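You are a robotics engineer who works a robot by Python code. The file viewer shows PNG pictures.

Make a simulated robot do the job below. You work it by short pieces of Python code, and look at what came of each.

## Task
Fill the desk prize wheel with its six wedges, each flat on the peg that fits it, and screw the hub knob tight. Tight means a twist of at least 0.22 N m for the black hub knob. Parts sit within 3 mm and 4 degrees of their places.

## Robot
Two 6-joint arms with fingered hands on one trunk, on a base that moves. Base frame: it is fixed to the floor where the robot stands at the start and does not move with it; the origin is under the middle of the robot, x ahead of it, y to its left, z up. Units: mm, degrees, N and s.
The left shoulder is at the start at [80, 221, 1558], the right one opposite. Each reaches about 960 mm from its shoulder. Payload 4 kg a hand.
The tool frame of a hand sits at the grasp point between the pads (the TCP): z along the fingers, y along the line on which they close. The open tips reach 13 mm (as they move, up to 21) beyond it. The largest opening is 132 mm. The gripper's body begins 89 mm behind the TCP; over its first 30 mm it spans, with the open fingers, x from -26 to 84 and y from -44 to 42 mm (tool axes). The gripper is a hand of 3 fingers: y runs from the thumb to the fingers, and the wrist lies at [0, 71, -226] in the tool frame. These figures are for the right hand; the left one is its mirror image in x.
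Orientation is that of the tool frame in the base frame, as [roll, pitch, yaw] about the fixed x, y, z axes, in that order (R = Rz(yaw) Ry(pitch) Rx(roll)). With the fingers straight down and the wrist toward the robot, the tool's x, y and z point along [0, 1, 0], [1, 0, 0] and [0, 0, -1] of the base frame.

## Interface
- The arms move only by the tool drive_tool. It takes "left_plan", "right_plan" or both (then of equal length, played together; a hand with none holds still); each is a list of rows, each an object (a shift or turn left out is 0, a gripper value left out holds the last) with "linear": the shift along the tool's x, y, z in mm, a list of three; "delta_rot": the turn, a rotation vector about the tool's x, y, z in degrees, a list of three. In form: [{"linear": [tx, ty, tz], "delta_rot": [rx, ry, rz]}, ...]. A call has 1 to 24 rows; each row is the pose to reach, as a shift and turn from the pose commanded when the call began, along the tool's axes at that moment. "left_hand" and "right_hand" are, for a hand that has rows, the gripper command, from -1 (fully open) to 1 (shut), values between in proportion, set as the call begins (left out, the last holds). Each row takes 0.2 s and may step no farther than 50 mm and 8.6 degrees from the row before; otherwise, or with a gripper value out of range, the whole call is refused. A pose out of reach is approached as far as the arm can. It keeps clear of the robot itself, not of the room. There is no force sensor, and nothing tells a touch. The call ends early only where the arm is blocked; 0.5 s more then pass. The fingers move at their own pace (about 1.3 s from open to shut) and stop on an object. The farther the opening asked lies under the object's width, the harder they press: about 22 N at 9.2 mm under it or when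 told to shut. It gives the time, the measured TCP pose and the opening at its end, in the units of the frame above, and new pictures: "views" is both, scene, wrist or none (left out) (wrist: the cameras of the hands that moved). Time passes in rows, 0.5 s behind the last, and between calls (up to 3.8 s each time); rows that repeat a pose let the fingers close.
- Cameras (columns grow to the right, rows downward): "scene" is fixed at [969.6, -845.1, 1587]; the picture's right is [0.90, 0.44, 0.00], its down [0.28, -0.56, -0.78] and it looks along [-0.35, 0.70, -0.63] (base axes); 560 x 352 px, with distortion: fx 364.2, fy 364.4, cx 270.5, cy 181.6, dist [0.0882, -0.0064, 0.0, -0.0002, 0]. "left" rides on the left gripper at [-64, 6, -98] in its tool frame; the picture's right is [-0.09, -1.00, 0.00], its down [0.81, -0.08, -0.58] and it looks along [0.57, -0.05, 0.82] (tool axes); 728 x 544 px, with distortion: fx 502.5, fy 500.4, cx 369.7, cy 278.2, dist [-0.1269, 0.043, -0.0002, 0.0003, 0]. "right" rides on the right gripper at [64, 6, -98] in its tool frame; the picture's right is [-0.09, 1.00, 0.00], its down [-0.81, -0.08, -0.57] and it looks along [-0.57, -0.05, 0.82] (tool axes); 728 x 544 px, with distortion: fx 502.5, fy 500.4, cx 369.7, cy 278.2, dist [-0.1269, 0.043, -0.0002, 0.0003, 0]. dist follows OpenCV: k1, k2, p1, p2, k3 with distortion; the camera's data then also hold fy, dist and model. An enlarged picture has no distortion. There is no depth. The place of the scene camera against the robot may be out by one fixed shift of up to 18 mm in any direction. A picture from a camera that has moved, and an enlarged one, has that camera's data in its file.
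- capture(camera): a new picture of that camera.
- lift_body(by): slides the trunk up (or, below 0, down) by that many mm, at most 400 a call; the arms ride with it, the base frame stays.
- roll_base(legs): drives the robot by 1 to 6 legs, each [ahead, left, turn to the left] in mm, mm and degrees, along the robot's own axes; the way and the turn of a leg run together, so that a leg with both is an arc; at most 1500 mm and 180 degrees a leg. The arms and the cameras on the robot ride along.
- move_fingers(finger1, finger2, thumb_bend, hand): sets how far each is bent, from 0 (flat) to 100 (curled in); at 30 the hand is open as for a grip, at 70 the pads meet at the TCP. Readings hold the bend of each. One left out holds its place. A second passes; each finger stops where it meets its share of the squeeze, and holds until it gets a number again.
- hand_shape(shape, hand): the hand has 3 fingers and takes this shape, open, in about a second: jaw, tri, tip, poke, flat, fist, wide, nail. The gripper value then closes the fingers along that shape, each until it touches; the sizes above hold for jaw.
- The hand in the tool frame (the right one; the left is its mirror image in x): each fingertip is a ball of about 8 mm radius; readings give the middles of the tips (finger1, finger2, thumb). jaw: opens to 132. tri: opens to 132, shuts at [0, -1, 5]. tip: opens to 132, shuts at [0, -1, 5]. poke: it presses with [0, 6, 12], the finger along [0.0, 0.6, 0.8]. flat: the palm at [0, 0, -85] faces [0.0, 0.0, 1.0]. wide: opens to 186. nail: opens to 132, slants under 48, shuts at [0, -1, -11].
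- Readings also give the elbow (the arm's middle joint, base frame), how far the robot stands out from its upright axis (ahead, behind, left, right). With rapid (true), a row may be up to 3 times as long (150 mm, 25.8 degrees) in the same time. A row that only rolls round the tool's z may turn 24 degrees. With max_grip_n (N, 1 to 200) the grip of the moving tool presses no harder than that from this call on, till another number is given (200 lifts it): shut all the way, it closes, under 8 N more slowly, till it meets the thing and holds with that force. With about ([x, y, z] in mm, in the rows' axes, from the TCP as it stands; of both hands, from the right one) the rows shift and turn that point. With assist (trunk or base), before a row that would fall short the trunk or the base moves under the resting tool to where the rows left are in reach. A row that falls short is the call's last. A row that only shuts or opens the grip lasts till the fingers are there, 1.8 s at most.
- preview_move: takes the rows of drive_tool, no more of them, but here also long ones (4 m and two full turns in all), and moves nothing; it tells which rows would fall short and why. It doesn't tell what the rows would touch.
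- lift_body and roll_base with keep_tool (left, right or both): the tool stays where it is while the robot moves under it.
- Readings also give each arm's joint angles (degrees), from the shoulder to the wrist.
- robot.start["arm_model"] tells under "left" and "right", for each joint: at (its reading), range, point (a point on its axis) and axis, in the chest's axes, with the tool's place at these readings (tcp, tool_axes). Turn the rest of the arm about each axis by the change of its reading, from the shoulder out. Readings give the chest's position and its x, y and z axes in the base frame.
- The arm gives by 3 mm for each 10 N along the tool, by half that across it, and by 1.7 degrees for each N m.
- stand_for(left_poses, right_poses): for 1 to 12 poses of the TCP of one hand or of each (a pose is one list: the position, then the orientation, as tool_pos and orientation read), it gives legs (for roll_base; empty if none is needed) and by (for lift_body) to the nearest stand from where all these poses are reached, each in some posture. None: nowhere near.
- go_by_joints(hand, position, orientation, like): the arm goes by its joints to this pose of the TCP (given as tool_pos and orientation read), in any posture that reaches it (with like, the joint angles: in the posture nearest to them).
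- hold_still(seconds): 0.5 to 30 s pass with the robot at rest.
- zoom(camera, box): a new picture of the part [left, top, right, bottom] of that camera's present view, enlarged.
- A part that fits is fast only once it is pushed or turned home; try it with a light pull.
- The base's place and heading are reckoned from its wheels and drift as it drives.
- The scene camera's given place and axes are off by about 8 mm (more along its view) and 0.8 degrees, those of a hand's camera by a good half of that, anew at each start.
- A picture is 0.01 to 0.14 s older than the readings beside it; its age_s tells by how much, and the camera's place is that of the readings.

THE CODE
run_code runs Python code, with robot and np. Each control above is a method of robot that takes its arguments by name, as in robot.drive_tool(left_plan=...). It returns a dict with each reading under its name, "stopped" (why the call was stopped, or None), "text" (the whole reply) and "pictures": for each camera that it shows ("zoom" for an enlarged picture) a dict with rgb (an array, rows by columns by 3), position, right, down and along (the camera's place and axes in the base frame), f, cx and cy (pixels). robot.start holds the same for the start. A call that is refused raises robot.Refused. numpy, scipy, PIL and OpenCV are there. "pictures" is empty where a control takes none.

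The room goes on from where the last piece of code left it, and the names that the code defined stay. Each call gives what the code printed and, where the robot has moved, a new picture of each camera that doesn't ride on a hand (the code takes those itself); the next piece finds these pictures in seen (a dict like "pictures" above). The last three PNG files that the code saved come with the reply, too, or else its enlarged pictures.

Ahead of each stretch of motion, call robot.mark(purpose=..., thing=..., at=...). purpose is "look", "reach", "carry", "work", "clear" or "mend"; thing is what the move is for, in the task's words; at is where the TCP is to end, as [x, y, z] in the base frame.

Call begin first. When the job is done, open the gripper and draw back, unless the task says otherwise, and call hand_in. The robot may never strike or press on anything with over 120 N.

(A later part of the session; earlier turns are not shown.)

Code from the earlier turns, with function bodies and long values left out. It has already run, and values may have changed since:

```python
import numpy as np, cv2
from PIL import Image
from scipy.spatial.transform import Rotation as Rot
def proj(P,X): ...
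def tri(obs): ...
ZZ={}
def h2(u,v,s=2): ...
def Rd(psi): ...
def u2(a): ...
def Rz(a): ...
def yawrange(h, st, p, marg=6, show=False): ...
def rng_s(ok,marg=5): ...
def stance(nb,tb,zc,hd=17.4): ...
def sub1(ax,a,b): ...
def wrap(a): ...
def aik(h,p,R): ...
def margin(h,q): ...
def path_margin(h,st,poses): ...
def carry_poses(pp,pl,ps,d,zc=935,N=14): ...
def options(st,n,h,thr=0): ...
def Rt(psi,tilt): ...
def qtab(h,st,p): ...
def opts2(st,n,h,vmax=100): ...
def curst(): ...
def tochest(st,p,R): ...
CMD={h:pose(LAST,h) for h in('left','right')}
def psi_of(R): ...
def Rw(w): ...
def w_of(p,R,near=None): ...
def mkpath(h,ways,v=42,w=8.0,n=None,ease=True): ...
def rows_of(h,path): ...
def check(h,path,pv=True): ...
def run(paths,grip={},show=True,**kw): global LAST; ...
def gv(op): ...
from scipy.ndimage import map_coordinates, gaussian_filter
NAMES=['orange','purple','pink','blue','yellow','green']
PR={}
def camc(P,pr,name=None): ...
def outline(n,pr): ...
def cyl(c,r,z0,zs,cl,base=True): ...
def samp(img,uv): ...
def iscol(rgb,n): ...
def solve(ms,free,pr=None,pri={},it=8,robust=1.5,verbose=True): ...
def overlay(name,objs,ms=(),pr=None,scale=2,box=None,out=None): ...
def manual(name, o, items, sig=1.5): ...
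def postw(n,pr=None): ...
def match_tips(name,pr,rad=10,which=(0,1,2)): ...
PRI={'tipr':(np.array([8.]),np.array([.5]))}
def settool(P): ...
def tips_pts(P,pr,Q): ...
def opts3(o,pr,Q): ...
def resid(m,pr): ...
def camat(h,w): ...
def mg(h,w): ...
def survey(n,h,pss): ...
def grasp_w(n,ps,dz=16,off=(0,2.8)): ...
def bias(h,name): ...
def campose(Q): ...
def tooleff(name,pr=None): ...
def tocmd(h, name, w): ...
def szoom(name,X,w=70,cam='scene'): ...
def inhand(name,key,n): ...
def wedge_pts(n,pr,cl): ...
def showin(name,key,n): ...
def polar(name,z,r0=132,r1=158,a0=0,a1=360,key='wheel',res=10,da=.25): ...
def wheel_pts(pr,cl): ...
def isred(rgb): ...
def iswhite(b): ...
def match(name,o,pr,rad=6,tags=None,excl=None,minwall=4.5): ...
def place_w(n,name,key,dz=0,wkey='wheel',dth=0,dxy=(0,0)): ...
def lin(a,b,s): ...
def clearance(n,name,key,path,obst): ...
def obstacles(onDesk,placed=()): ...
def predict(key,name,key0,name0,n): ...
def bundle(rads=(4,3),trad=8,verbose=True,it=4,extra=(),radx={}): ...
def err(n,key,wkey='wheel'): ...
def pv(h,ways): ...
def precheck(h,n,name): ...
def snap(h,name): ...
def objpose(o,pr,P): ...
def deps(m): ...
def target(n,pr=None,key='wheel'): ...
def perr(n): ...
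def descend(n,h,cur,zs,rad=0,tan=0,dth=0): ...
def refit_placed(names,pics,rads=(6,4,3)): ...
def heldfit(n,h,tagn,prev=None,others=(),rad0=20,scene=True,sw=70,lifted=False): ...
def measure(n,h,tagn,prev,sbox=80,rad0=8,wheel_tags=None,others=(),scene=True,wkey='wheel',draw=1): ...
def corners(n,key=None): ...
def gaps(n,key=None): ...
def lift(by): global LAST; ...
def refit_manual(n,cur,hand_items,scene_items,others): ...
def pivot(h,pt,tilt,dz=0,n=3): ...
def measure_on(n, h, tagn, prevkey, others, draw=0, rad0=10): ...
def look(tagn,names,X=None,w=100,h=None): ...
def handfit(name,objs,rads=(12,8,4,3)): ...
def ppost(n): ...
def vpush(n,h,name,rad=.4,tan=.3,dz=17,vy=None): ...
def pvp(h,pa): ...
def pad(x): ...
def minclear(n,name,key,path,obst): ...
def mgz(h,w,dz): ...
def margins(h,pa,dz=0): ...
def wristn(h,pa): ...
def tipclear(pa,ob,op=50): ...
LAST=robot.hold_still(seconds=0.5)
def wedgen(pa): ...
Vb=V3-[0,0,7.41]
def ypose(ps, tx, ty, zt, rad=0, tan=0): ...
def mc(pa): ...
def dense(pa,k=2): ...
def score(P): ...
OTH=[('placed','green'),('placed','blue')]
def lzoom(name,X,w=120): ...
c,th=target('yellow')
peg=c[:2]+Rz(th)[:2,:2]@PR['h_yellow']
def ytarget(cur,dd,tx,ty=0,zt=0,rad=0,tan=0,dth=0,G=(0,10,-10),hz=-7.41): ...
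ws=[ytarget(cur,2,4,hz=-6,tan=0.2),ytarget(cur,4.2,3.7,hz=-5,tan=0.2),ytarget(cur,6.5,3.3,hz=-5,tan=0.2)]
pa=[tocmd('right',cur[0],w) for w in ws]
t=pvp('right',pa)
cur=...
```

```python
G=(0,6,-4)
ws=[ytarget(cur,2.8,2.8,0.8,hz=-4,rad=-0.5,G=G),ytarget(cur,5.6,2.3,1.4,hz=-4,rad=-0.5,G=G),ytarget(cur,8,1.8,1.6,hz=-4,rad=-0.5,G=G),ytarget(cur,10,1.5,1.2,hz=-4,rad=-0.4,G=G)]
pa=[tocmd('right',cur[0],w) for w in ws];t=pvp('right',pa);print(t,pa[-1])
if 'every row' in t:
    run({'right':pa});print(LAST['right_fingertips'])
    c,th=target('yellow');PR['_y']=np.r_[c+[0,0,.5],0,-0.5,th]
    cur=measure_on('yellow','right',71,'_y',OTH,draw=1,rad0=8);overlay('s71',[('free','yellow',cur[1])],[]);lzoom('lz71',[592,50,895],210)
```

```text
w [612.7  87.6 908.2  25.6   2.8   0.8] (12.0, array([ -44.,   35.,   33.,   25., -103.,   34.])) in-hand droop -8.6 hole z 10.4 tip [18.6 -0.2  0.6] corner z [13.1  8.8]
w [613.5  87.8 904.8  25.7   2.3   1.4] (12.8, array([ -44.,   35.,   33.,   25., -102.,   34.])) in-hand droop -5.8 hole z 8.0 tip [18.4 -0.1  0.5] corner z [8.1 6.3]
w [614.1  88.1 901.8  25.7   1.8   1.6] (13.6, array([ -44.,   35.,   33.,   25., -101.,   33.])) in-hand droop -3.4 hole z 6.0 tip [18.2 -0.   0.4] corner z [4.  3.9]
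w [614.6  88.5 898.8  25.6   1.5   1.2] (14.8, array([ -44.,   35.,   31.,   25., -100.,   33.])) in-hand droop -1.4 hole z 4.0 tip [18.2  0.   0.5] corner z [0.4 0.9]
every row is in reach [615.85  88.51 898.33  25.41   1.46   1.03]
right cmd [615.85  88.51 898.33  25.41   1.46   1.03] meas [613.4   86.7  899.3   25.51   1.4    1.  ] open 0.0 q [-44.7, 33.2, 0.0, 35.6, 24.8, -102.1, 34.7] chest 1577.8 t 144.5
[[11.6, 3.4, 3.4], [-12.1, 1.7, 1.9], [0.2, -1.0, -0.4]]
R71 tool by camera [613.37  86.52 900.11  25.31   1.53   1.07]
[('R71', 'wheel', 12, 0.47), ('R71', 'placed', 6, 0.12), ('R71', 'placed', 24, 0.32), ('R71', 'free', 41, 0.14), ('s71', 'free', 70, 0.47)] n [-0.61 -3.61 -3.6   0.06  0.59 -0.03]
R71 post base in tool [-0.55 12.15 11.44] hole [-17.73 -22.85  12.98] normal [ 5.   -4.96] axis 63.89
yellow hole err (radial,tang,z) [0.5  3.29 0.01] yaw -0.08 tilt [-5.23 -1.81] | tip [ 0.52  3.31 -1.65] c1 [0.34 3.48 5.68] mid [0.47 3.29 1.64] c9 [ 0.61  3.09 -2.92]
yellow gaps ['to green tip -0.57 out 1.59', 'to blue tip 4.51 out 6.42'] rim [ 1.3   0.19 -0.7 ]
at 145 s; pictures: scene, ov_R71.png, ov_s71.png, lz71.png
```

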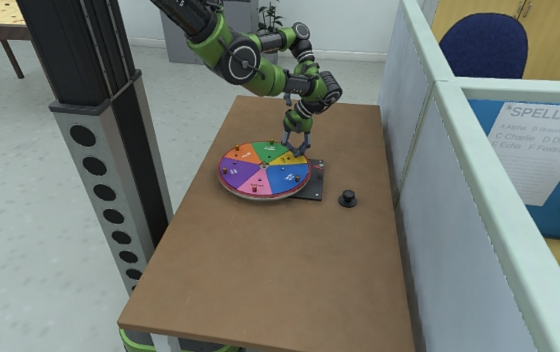

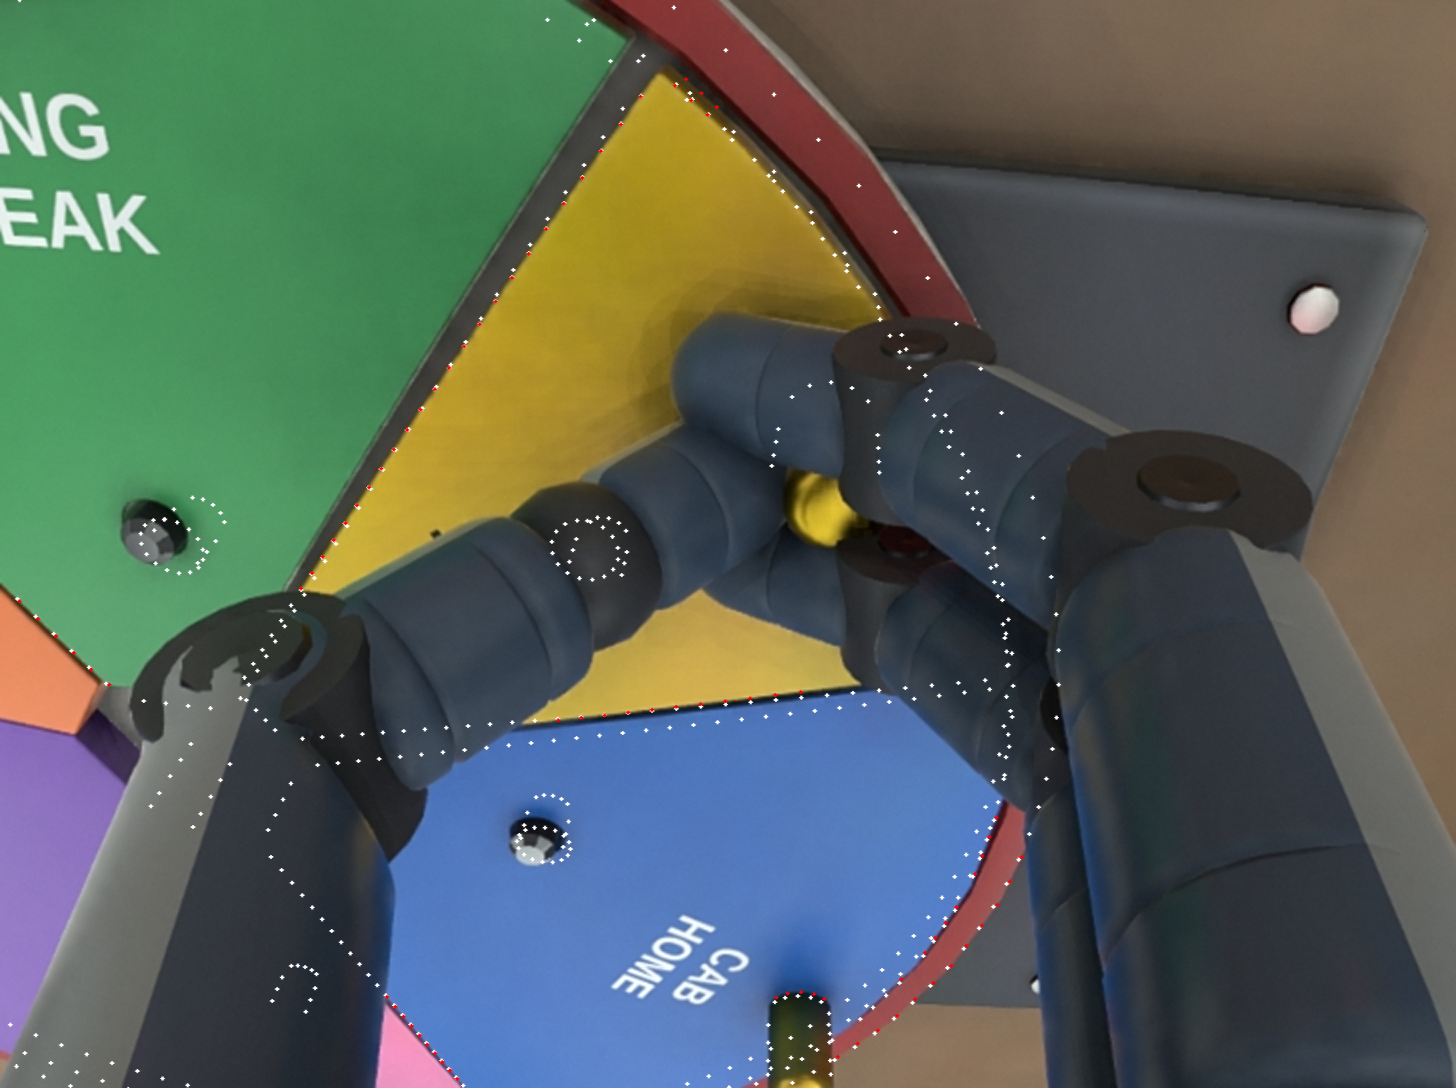

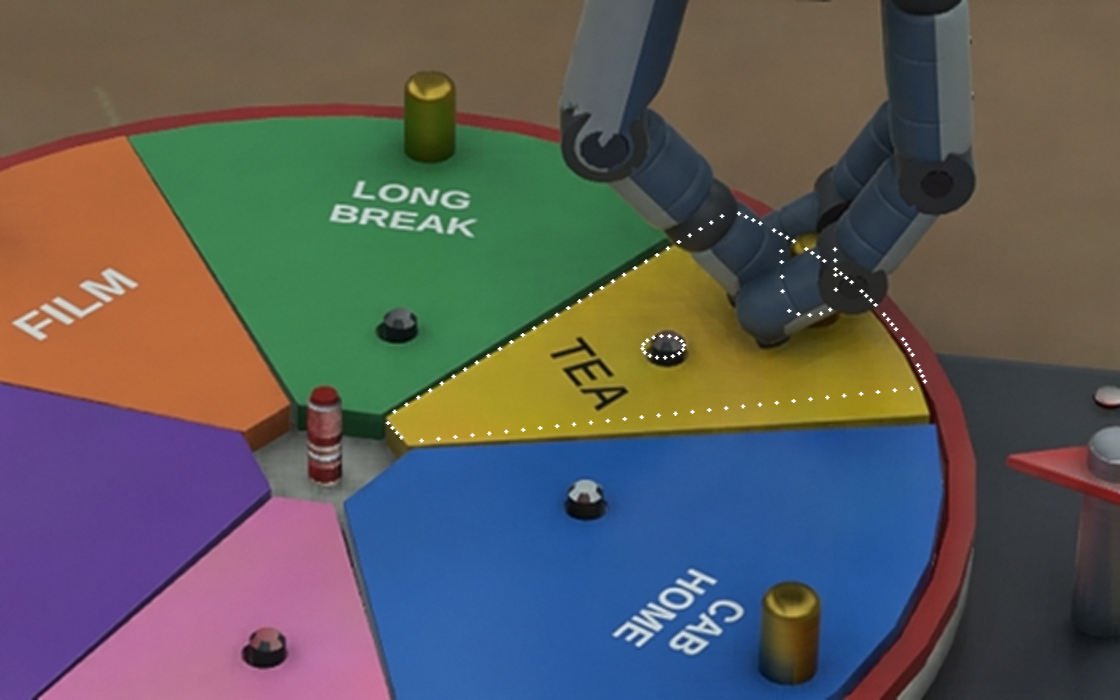

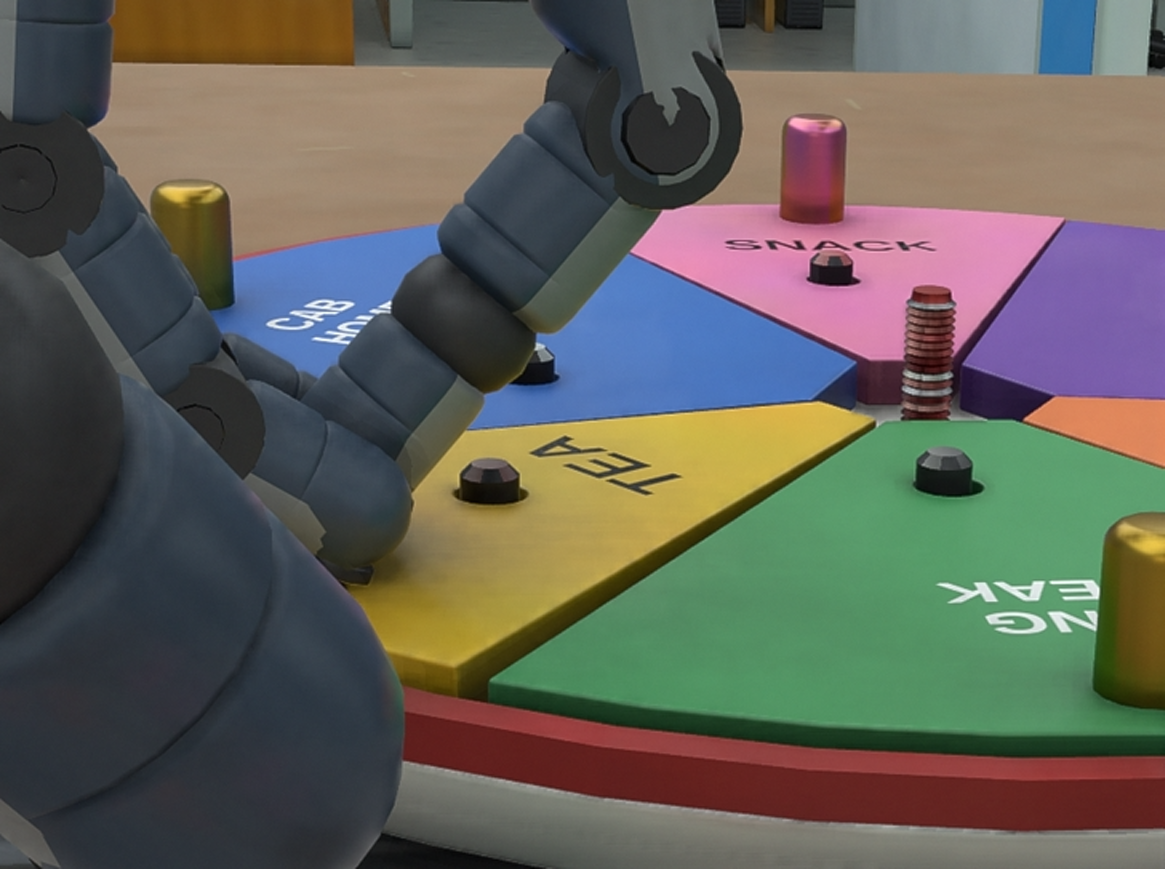

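```python
w0=w_of(*CMD['right'],near=25)
pa=[w0+[0,0,z,0,-1.4*s,-1.0*s] for z,s in ((1.0,0),(3.5,.2),(5.5,.6),(7,1))];print(pvp('right',pa))
robot.mark(purpose='clear',thing='yellow wedge',at=list(pa[-1][:3]))
run({'right':pa},grip={'right':gv(50)})
print(LAST['right_fingertips'])
c,th=target('yellow');PR['p_yellow']=np.r_[c[:2],th-0.5]
look(72,['yellow','blue','green'],X=c+np.r_[50*u2(52),10],w=80,h='right')
gaps('yellow');overlay('s72',[('placed','yellow'),('placed','blue'),('placed','green')],[]);lzoom('lz72',[592,50,895],210)
```

```text
every row is in reach
right cmd [615.85  88.51 905.33  25.41   0.06   0.03] meas [612.3  88.  906.9  25.6   0.2   0.1] open 51.9 q [-45.4, 31.4, 0.0, 40.3, 24.1, -103.9, 36.8] chest 1577.8 t 145.9
[[12.0, 33.2, 5.1], [-11.6, 34.3, 5.0], [-0.4, -35.0, 3.9]]
R72 tool by camera [611.06  87.08 906.94  25.53   0.19   0.16]
[('s72', 58)] yellow hole err (radial,tang,z) [0.73 0.07 0.  ] yaw -0.54 tilt [0. 0.] | tip [0.68 0.72 0.  ] c1 [ 0.29 -0.34  0.  ] mid [ 0.73 -0.42  0.  ] c9 [ 1.17 -0.34  0.  ]
[('s72', 50)] blue hole err (radial,tang,z) [ 0.47 -0.29  0.  ] yaw -0.95 tilt [0. 0.] | tip [-0.05  0.45  0.  ] c1 [-1.41 -1.02  0.  ] mid [ 0.14 -1.63  0.  ] c9 [ 1.71 -1.04  0.  ]
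[('s72', 40)] green hole err (radial,tang,z) [-0.17  0.86  0.  ] yaw 0.91 tilt [0. 0.] | tip [-0.12  0.34  0.  ] c1 [0.89 1.96 0.  ] mid [-0.29  2.29  0.  ] c9 [-1.47  1.94  0.  ]
yellow gaps ['to green tip 1.27 out 4.31', 'to blue tip 2.27 out 3.13'] rim [ 0.54  0.19 -0.07]
at 146 s; pictures: scene, R72.png, ov_s72.png, lz72.png
```

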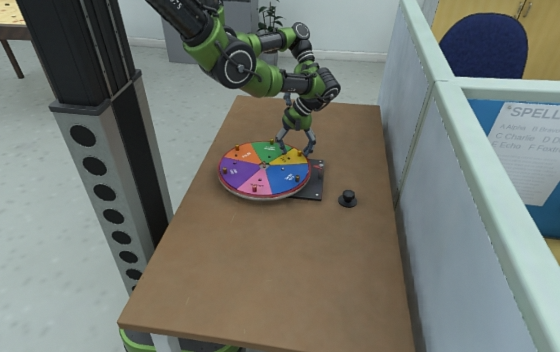

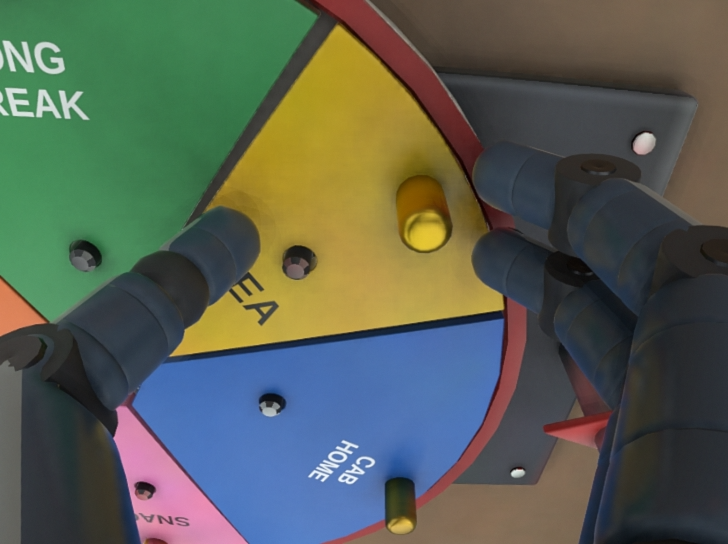

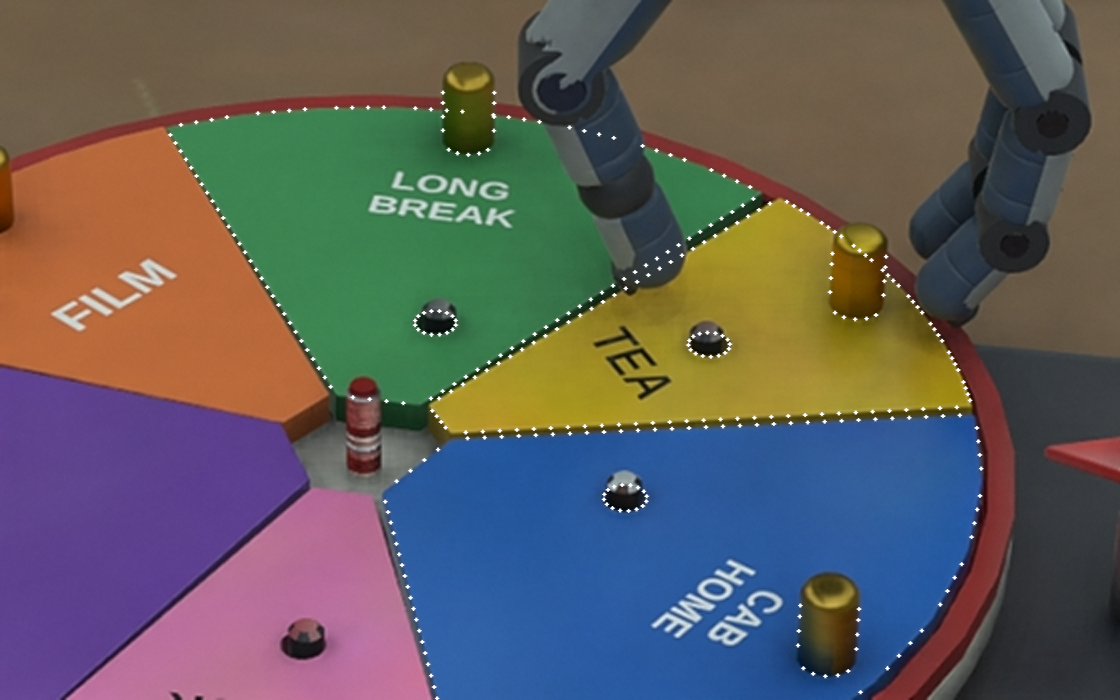

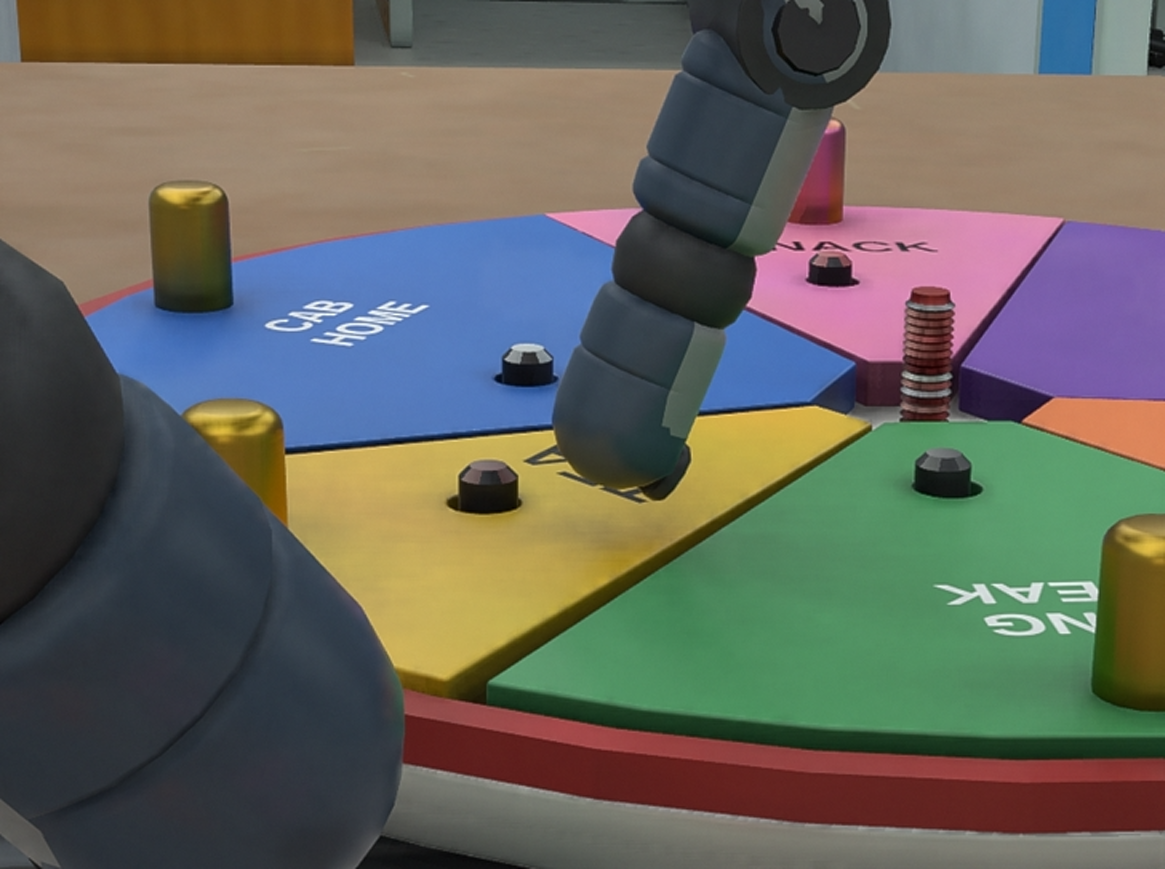

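```python
lzoom('lzk',[826,-12,868],100);lzoom('lzs',[546.6,-5.8,894],60);szoom('sk',np.r_[826,-12,866],40)
```

```text
at 146 s; pictures: lzk.png, lzs.png, sk.png
```

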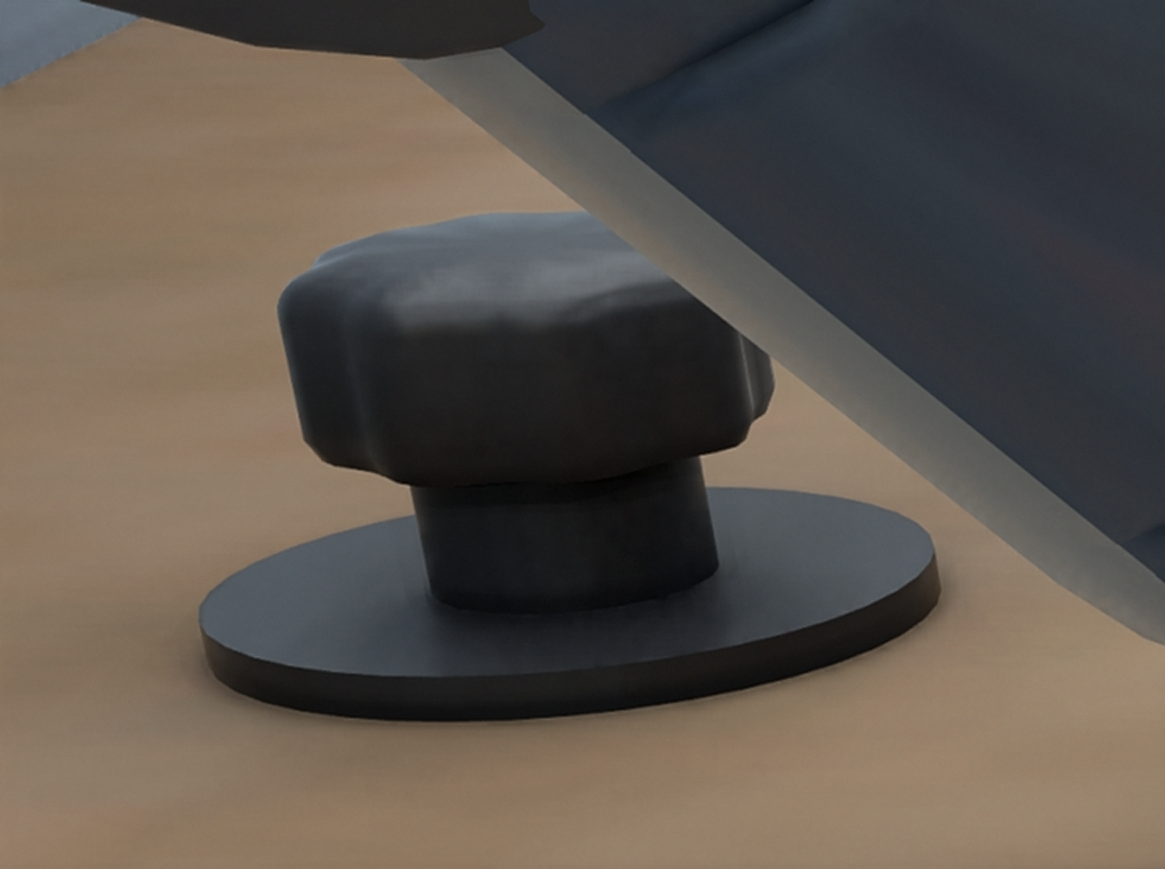

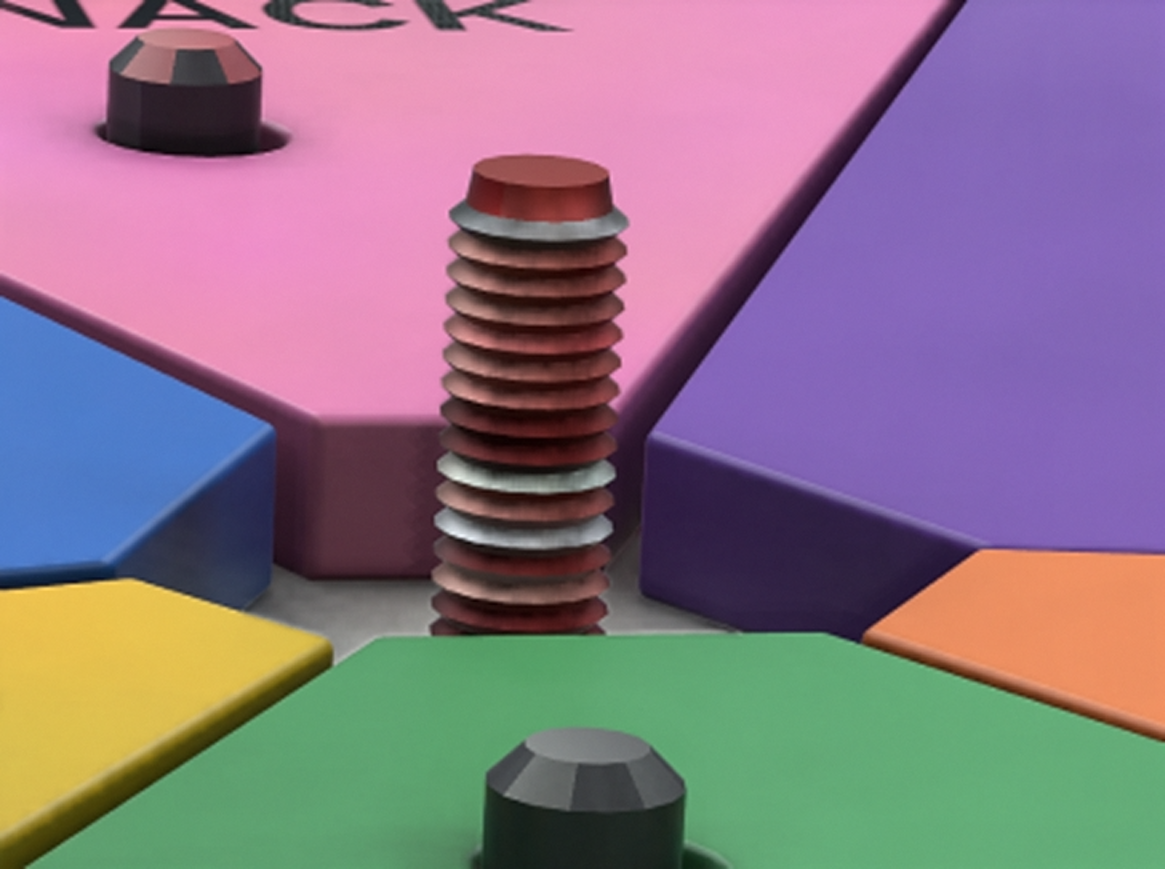

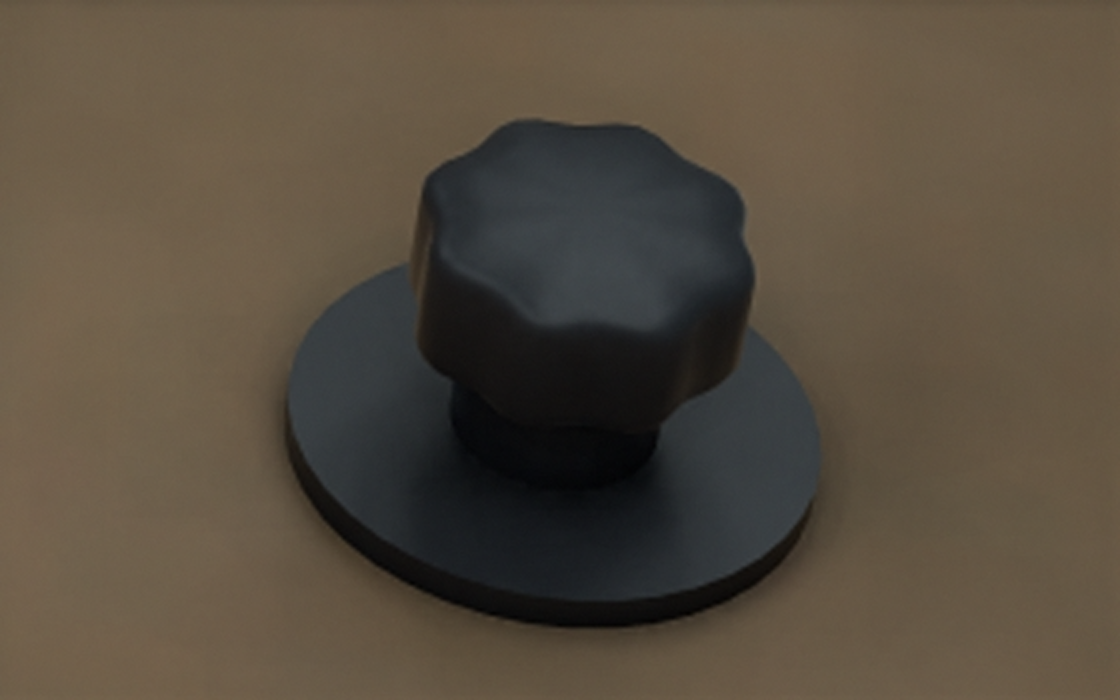

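```python
from scipy.optimize import least_squares
ALL=[('placed',n) for n in NAMES]
lzoom('lzw',[546.6,-5.8,890],300);PR['n_lzw']=np.zeros(6);PRI['n_lzw']=(np.zeros(6),np.r_[[1.5]*3,[.2]*3])
for rad in (12,8,5,4):
    ms=[match('lzw',x,PR,rad,('top','post','hole')) for x in ALL]
    for m in ms:m['sig']*=rad/3
    solve(ms,['n_lzw'],pri=PRI,verbose=False)
print([(m['o'][1],len(m['uv']),round(float(np.median(np.abs(resid(m,PR)))*m['sig']),2) if len(m['uv']) else None) for m in ms],PR['n_lzw'])
LC=camc(ZZ['lzw'],PR,'lzw');LC={k:np.array(LC[k]) for k in('position','right','down','along')}
def cam(name):
    P=ZZ[name]
    if name.startswith('lz'): Q=dict(P);Q.update(LC);return Q
    return camc(P,PR,name)
def lpx(name,u,v): H,W=ZZ[name]['rgb'].shape[:2];return W-1-((u+.5)/1.6-.5),H-1-((v+.5)/1.6-.5)
def lshow(name,X): H,W=ZZ[name]['rgb'].shape[:2];p=proj(cam(name),X);return np.c_[(W-1-p[:,0]+.5)*1.6-.5,(H-1-p[:,1]+.5)*1.6-.5]
wc=PR['wheel'];print('stud top px',lshow('lzs',[[wc[0],wc[1],wc[2]+z] for z in (22,23,24,25)]).round(),'seen (540,171)')
KG=dict(Rf=27.5,tf=4.,Rn=11.,hb=17.,Rh=18.,ht=32.)
def kframe(k): return np.array(k[:3]),Rot.from_rotvec([k[3],k[4],0],degrees=True).as_matrix()
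def kpts(k,Q,g,step=4):
    t,R=kframe(k);a=np.radians(np.arange(0,360,step));N=np.c_[np.cos(a),np.sin(a),0*a]@R.T
    X0=t+g['Rf']*N;face=np.sum((Q['position']-X0)*N,1)>0
    return X0,N,face,R
def kX(k,g,a,top):
    t,R=kframe(k);return t+np.c_[g['Rf']*np.cos(a),g['Rf']*np.sin(a),top*g['tf']]@R.T
def kmatch(name,k,g,rad,step=4,dark=75):
    P=ZZ[name];Q=cam(name)
    if '_f' not in P:P['_f']=gaussian_filter(P['rgb'].astype(float),(0.7,0.7,0))
    img=P['_f'];H,W=img.shape[:2];X0,N,face,R=kpts(k,Q,g,step);a=np.radians(np.arange(0,360,step));top=(~face)*1.
    X=kX(k,g,a,top);uv=proj(Q,X);t2=proj(Q,kX(k,g,a+.01,top))-uv;t2/=np.linalg.norm(t2,axis=1)[:,None];n2=np.c_[t2[:,1],-t2[:,0]]
    n2*=np.sign(np.sum(n2*(proj(Q,X+N*.1)-uv),1))[:,None]
    ok=(uv[:,0]>4)&(uv[:,0]<W-5)&(uv[:,1]>4)&(uv[:,1]<H-5);uv=np.where(ok[:,None],uv,5.)
    s=np.arange(-rad,rad+.01,.25);prof=sum(samp(img,uv[:,None]+s[None,:,None]*n2[:,None]+q*t2[:,None]) for q in(-1,0,1))/3
    ch=prof.max(2)-prof.min(2)+.5*prof.max(2);gr=np.gradient(ch,.25,axis=1);j=np.argmax(gr,1);f=uv.copy()
    for i in range(len(a)):
        lo,hi=max(j[i]-6,0),min(j[i]+7,len(s));w=np.clip(gr[i,lo:hi]-.6*gr[i,j[i]],0,None)+1e-9;f[i]=uv[i]+n2[i]*(w@s[lo:hi])/w.sum()
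    ok&=(gr.max(1)>2.5)&(j>1)&(j<len(s)-2);ins=samp(img,f-3*n2);out=samp(img,f+4*n2)
    ok&=(ins.max(1)<dark+30)&(ins.max(1)-ins.min(1)<28)&(out.max(1)-out.min(1)>22)&~((out[:,2]>out[:,0])&(out[:,2]<125)&(out[:,2]-out[:,0]<48)&(out[:,1]>out[:,0]))
    return dict(name=name,a=a[ok],top=top[ok],uv=f[ok],n=n2[ok],sig=0.35*(max(P['f']/2200,1) if 'hand' not in P else max(P['f']/1500,1)))
def kres(m,k,g): return np.sum((proj(cam(m['name']),kX(k,g,m['a'],m['top']))-m['uv'])*m['n'],1)/m['sig'] if len(m['a']) else np.zeros(0)
def kdraw(name,k,g,ms=(),scale=2):
    P=ZZ[name];Q=cam(name);im=cv2.resize(P['rgb'],None,fx=scale,fy=scale,interpolation=cv2.INTER_CUBIC).copy();t,R=kframe(k);a=np.radians(np.arange(0,360,8))
    pt=lambda p:(int(round(((p[0]+.5)*scale-.5)*16)),int(round(((p[1]+.5)*scale-.5)*16)))
    for r,z,col in((g['Rf'],0,(255,255,255)),(g['Rf'],g['tf'],(255,255,255)),(g['Rn'],g['tf'],(0,255,255)),(g['Rh'],g['hb'],(255,255,0)),(g['Rh'],g['ht'],(255,255,0))):
        for p in proj(Q,t+np.c_[r*np.cos(a),r*np.sin(a),z+0*a]@R.T):cv2.circle(im,pt(p),20,col,-1,cv2.LINE_AA,4)
    for m in ms:
        if m['name']==name:
            for p in m['uv']:cv2.circle(im,pt(p),20,(255,0,0),-1,cv2.LINE_AA,4)
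    Image.fromarray(im[::-1,::-1] if name.startswith('lz') else im).save('ov_'+name+'.png')
X,e=tri([(cam('lzk'),*lpx('lzk',567,582)),(cam('sk'),*h2(555,425))]);print('flange top centre',X,e)
k=np.r_[X[:2],850.6,0,0]
for rad in (20,12,6,4):
    ms=[kmatch(nm,k,KG,rad) for nm in('lzk','sk')]
    f=lambda p:np.concatenate([kres(m,np.r_[p[:3],0,0],dict(KG,Rf=p[3],tf=p[4])) for m in ms])
    r=least_squares(f,np.r_[k[:3],KG['Rf'],KG['tf']],loss='soft_l1');k[:3]=r.x[:3];KG.update(Rf=r.x[3],tf=r.x[4])
print(k,KG,[(len(m['a']),np.median(np.abs(kres(m,k,KG)))) for m in ms]);kd=k.copy()
kdraw('lzk',k,KG,ms,2);kdraw('sk',k,KG,ms)
```

```text
[('orange', 27, 0.24), ('purple', 78, 0.39), ('pink', 39, 0.19), ('blue', 26, 0.43), ('yellow', 45, 0.14), ('green', 102, 0.28)] [-0.16 -0.08  1.73 -0.05 -0.26 -0.01]
stud top px [[539. 215.]
 [540. 192.]
 [541. 170.]
 [542. 147.]] seen (540,171)
flange top centre [826.4   -9.86 853.59] [0.01, 0.01]
[825.76 -10.06 850.14   0.     0.  ] {'Rf': np.float64(27.85159676365431), 'tf': np.float64(4.028232097278195), 'Rn': 11.0, 'hb': 17.0, 'Rh': 18.0, 'ht': 32.0} [(77, np.float64(0.3805714851391719)), (59, np.float64(1.2003132716156666))]
at 146 s; pictures: lzw.png, ov_lzk.png, ov_sk.png
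```

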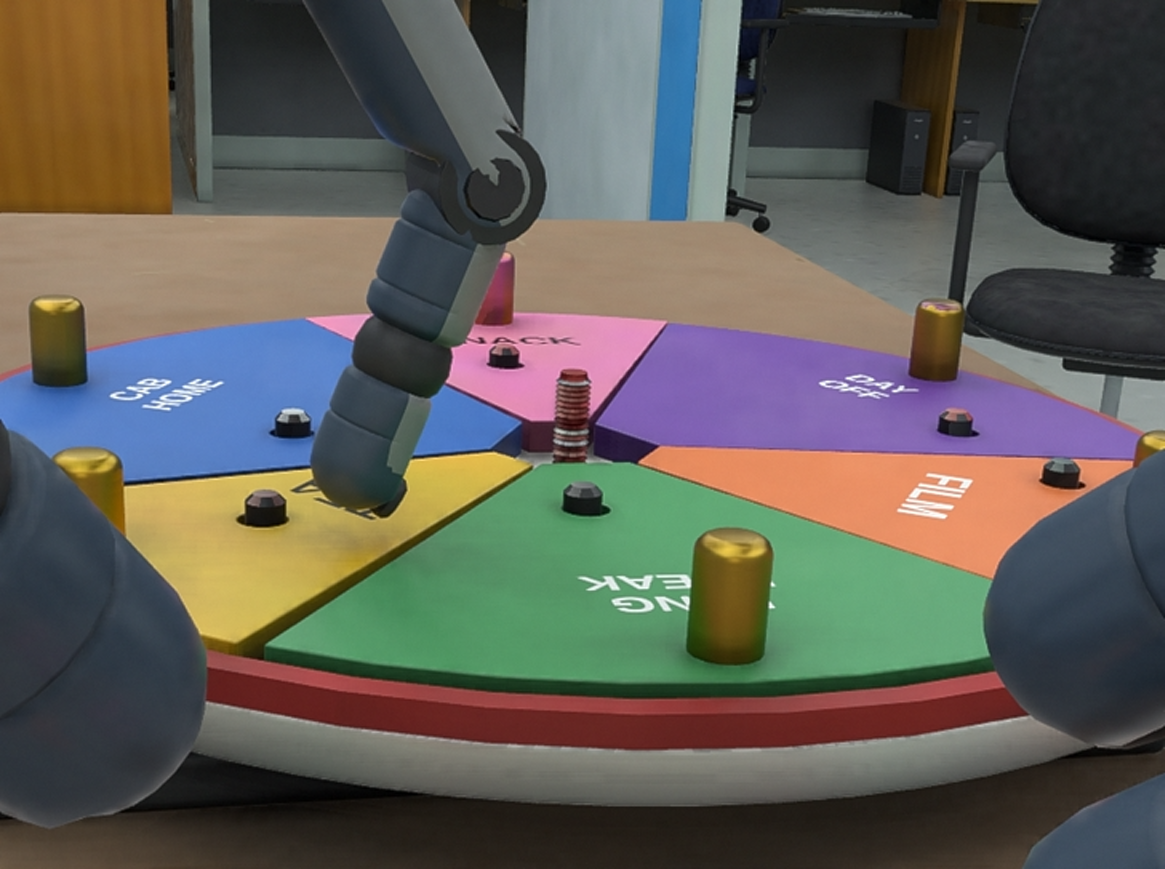

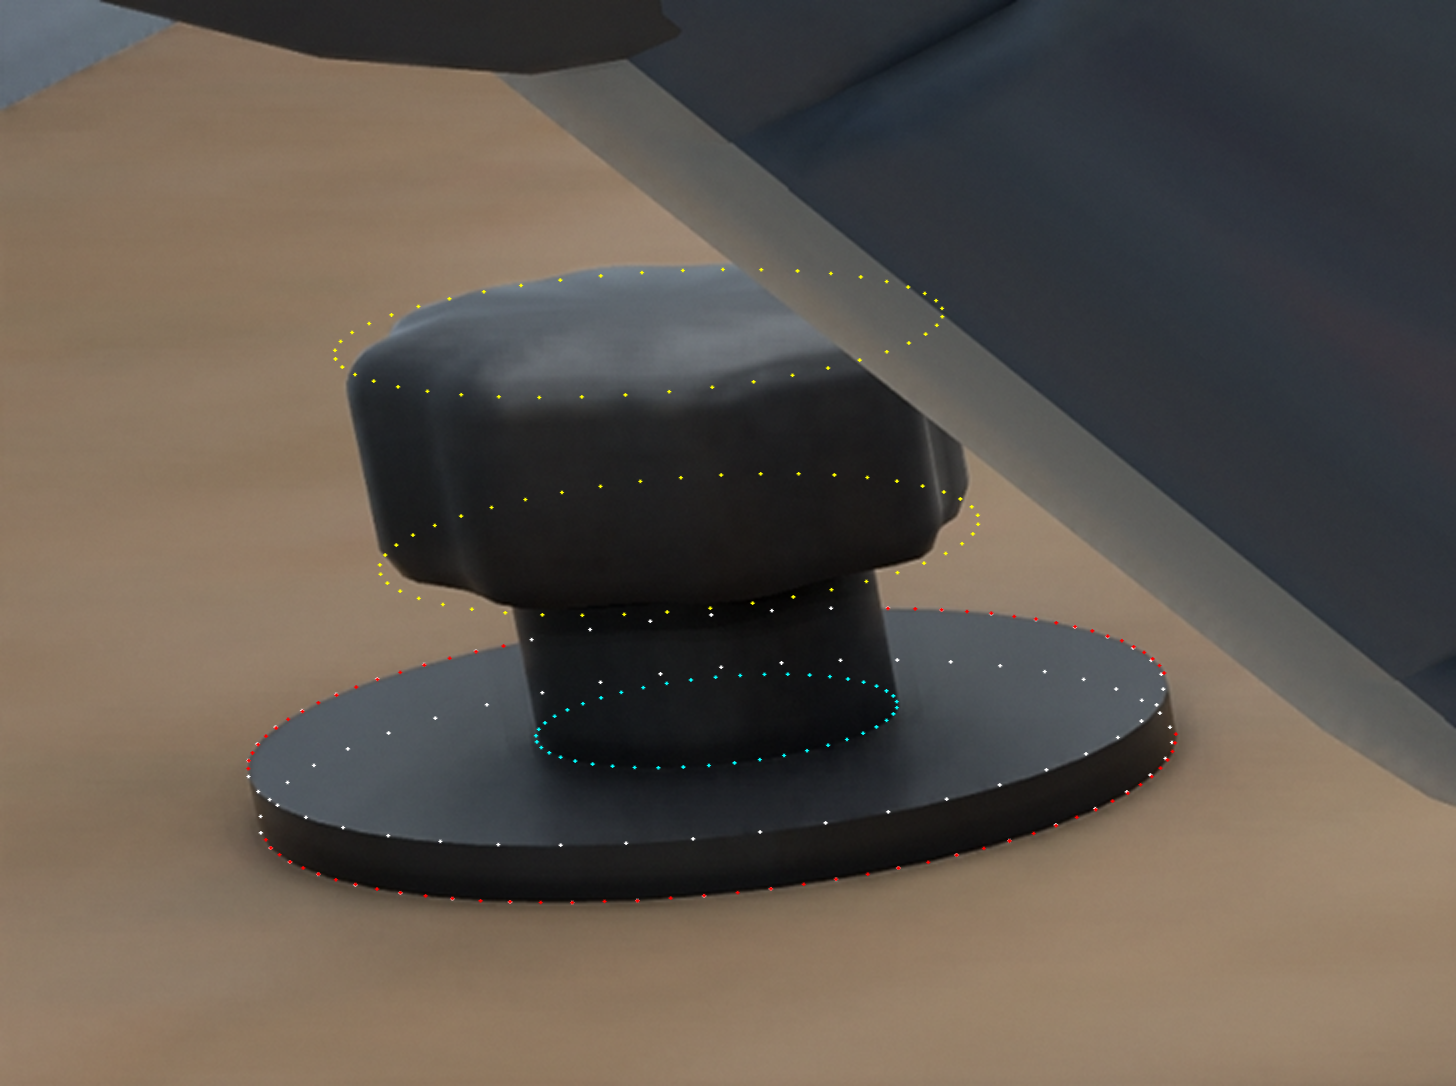

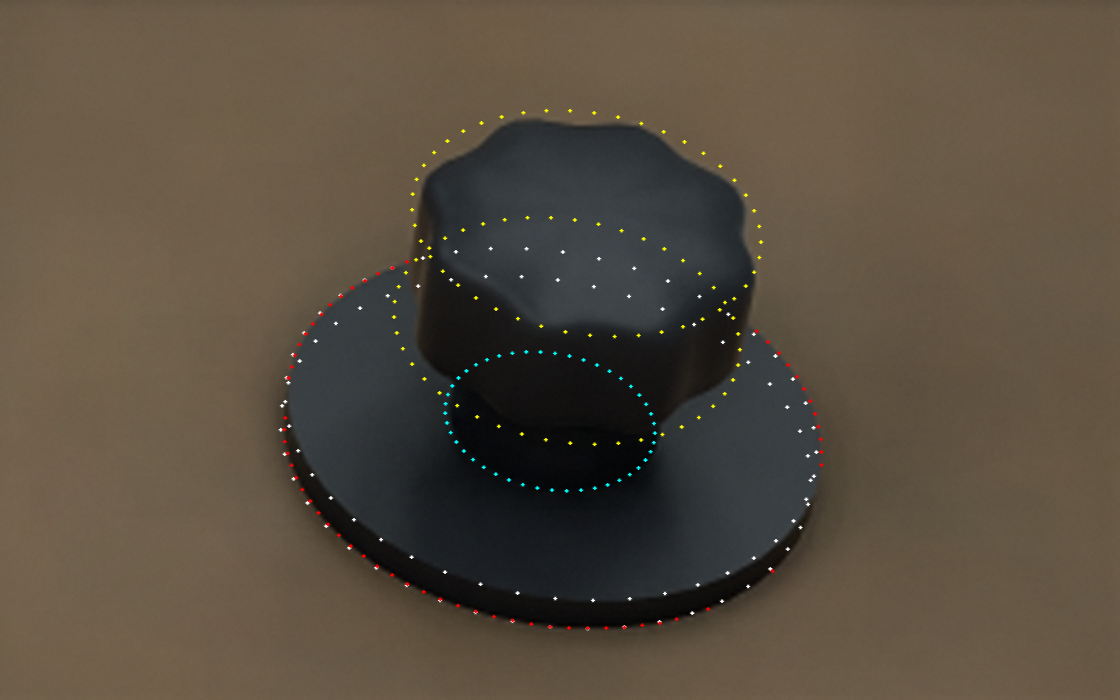

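```python
kd=np.array([826.0,-10.0,850.3,0,0]);KG['Rf']=27.9
def kw(pos,ps,tx=0,ty=0,cy=1.0,cz=5.):
    # TCP pose that has the middle of the knob's head (24.5 over its underside) at (0,cy,cz) in the tool frame
    R=Rw(np.r_[0,0,0,ps,tx,ty]);return np.r_[np.array(pos[:3],float)+[0,0,24.5]-R@[0,cy,cz],ps,tx,ty]
for tx in (0,-6,-8,-10,-12,-15):
    for zb in (904,888):
        print(tx,zb,[int(mgz('right',kw([wc[0],wc[1],zb],ps,tx),0)[0]) for ps in range(-100,260,15)])
gk=kw(kd,-68);gh=gk+[0,0,26,0,0,0]
w0=w_of(*CMD['right'],near=25)
ob=obstacles([],NAMES)
pa=mkpath('right',[w0+[0,0,26,-3,-1,0],np.array([715,50,940,-22,-2,0.]),gh+[-18,8,14,8,0,0],gh],v=42,w=8)
print(len(pa),margins('right',pa),tipclear(pa,ob,60).round(),wristn('right',pa).max(),pvp('right',pa))
for x in pa:print(x.round(1))
```

```text
0 904 [4, 26, 45, 43, 33, 23, 14, 6, 0, -5, -9, -11, -11, -9, -5, 0, 7, 15, 24, 33, 43, 44, 26, 3]
0 888 [5, 28, 46, 45, 35, 25, 16, 9, 2, -2, -6, -8, -8, -6, -2, 2, 9, 17, 26, 35, 43, 45, 27, 4]
-6 904 [2, 22, 39, 41, 33, 25, 17, 9, 3, -1, -5, -7, -7, -5, -1, 3, 10, 17, 25, 33, 42, 39, 21, 1]
-6 888 [2, 23, 40, 44, 35, 27, 19, 12, 5, 0, -2, -4, -4, -2, 0, 6, 12, 19, 27, 36, 44, 40, 22, 2]
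-8 904 [2, 20, 38, 41, 33, 25, 18, 10, 4, 0, -4, -6, -6, -4, 0, 4, 11, 18, 26, 33, 41, 37, 20, 1]
-8 888 [2, 21, 39, 43, 35, 28, 20, 13, 7, 2, -1, -3, -3, -1, 2, 7, 13, 20, 28, 36, 43, 38, 20, 1]
-10 904 [1, 19, 36, 40, 33, 26, 18, 11, 5, 0, -2, -4, -4, -2, 1, 6, 12, 19, 26, 33, 40, 35, 19, 0]
-10 888 [1, 20, 37, 42, 35, 28, 21, 14, 8, 3, 0, -1, -1, 0, 3, 8, 14, 21, 28, 36, 43, 36, 19, 1]
-12 904 [1, 18, 35, 39, 33, 26, 19, 13, 7, 2, -1, -2, -2, -1, 2, 7, 13, 19, 26, 33, 40, 34, 18, 0]
-12 888 [1, 19, 36, 42, 35, 28, 21, 15, 9, 4, 1, 0, 0, 1, 5, 9, 15, 22, 29, 36, 42, 35, 18, 0]
-15 904 [0, 17, 33, 38, 33, 26, 20, 14, 9, 4, 1, 0, 0, 1, 4, 9, 14, 20, 27, 33, 39, 32, 16, 0]
-15 888 [0, 17, 33, 41, 35, 29, 23, 17, 11, 7, 4, 2, 2, 4, 7, 11, 17, 23, 29, 35, 41, 33, 17, 0]
13 [ 7.8  8.6 10.4 12.5 14.9 17.5 20.4 23.5 26.9 30.8 35.1 40.4 44.1] [28. 34. 30. 15. 16. 16. 15. 13. 10. 29. 23. 13.  5.] 889.4818627992018 every row is in reach
[615.9  88.5 928.2  23.2  -0.8   0. ]
[622.5  86.1 935.   15.4  -1.3   0. ]
[638.5  80.3 937.4   7.5  -1.6   0. ]
[658.3  72.9 938.8  -0.4  -1.8   0. ]
[679.6  64.7 939.6  -8.3  -1.9   0. ]
[700.8  56.2 939.9 -16.2  -2.    0. ]
[720.1  47.6 939.9 -24.2  -2.    0. ]
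[739.2  37.6 938.3 -32.1  -1.7   0. ]
[758.8  26.2 934.9 -40.   -1.1   0. ]
[778.4  14.7 929.9 -47.8  -0.5   0. ]
[797.6   4.  923.6 -55.7  -0.1   0. ]
[815.9  -4.9 914.5 -63.6   0.    0. ]
[825.6  -9.1 905.8 -68.    0.    0. ]
at 146 s; pictures: scene
```

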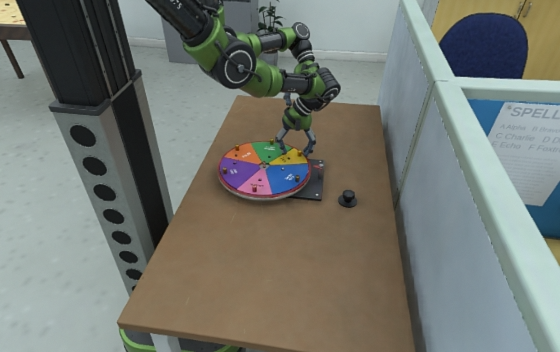

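```python
robot.mark(purpose='reach',thing='black hub knob',at=list(gh[:3]))
run({'right':pa},grip={'right':gv(60)})
snap('right','R73');k=kd.copy()
for rad in (14,8,4,3):
    m=kmatch('R73',kd,KG,rad)
    def f(p):
        PR['n_R73'][:]=p;return np.r_[kres(m,kd,KG)*3/rad,p/PRI['n_R73'][1]]
    r=least_squares(f,PR['n_R73'].copy(),loss='soft_l1');f(r.x)
p,R=tooleff('R73');print(len(m['a']),np.median(np.abs(kres(m,kd,KG))),PR['n_R73'],'head middle in tool',R.T@(kd[:3]+[0,0,24.5]-p),LAST['right_fingertips'])
kdraw('R73',kd,KG,[m])
look(73,NAMES)
```

```text
right cmd [825.63  -9.07 905.8  -68.     0.     0.  ] meas [823.1  -8.9 907.4 -67.9  -0.1   0.1] open 59.5 q [-17.1, 23.0, 0.0, 54.2, 41.3, -71.9, 91.2] chest 1576.7 t 149.1
R73 tool by camera [824.71  -9.27 906.87 -67.88   0.06   0.12]
30 0.2687081234576036 [ 1.45  0.55  1.62 -0.01  0.04  0.01] head middle in tool [ 2.4  -0.22 31.07] [[12.7, 37.1, 5.0], [-11.7, 38.4, 4.3], [-0.3, -38.7, 2.8]]
[('s73', 62)] orange hole err (radial,tang,z) [0.47 0.86 0.  ] yaw 0.43 tilt [0. 0.] | tip [0.73 0.21 0.  ] c1 [1.11 1.03 0.  ] mid [0.67 1.13 0.  ] c9 [0.22 1.03 0.  ]
[('s73', 67)] purple hole err (radial,tang,z) [ 0.18 -1.47  0.  ] yaw 0.28 tilt [0. 0.] | tip [ 0.04 -1.81  0.  ] c1 [ 0.39 -1.35  0.  ] mid [-0.02 -1.21  0.  ] c9 [-0.43 -1.35  0.  ]
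[('s73', 83)] pink hole err (radial,tang,z) [ 0.59 -0.63  0.  ] yaw 0.19 tilt [0. 0.] | tip [ 0.63 -0.81  0.  ] c1 [ 0.78 -0.45  0.  ] mid [ 0.6  -0.41  0.  ] c9 [ 0.43 -0.45  0.  ]
[('s73', 53)] blue hole err (radial,tang,z) [ 0.47 -0.51  0.  ] yaw -0.77 tilt [0. 0.] | tip [0.05 0.09 0.  ] c1 [-1.05 -1.1   0.  ] mid [ 0.21 -1.59  0.  ] c9 [ 1.47 -1.11  0.  ]
[('s73', 65)] yellow hole err (radial,tang,z) [0.77 0.16 0.  ] yaw -0.51 tilt [0. 0.] | tip [0.72 0.78 0.  ] c1 [ 0.35 -0.22  0.  ] mid [ 0.76 -0.3   0.  ] c9 [ 1.18 -0.23  0.  ]
[('s73', 39)] green hole err (radial,tang,z) [-0.08  0.95  0.  ] yaw 0.93 tilt [0. 0.] | tip [-0.03  0.41  0.  ] c1 [1.01 2.08 0.  ] mid [-0.21  2.42  0.  ] c9 [-1.42  2.06  0.  ]
at 149 s; pictures: scene, R73.png, ov_R73.png, s73.png
```

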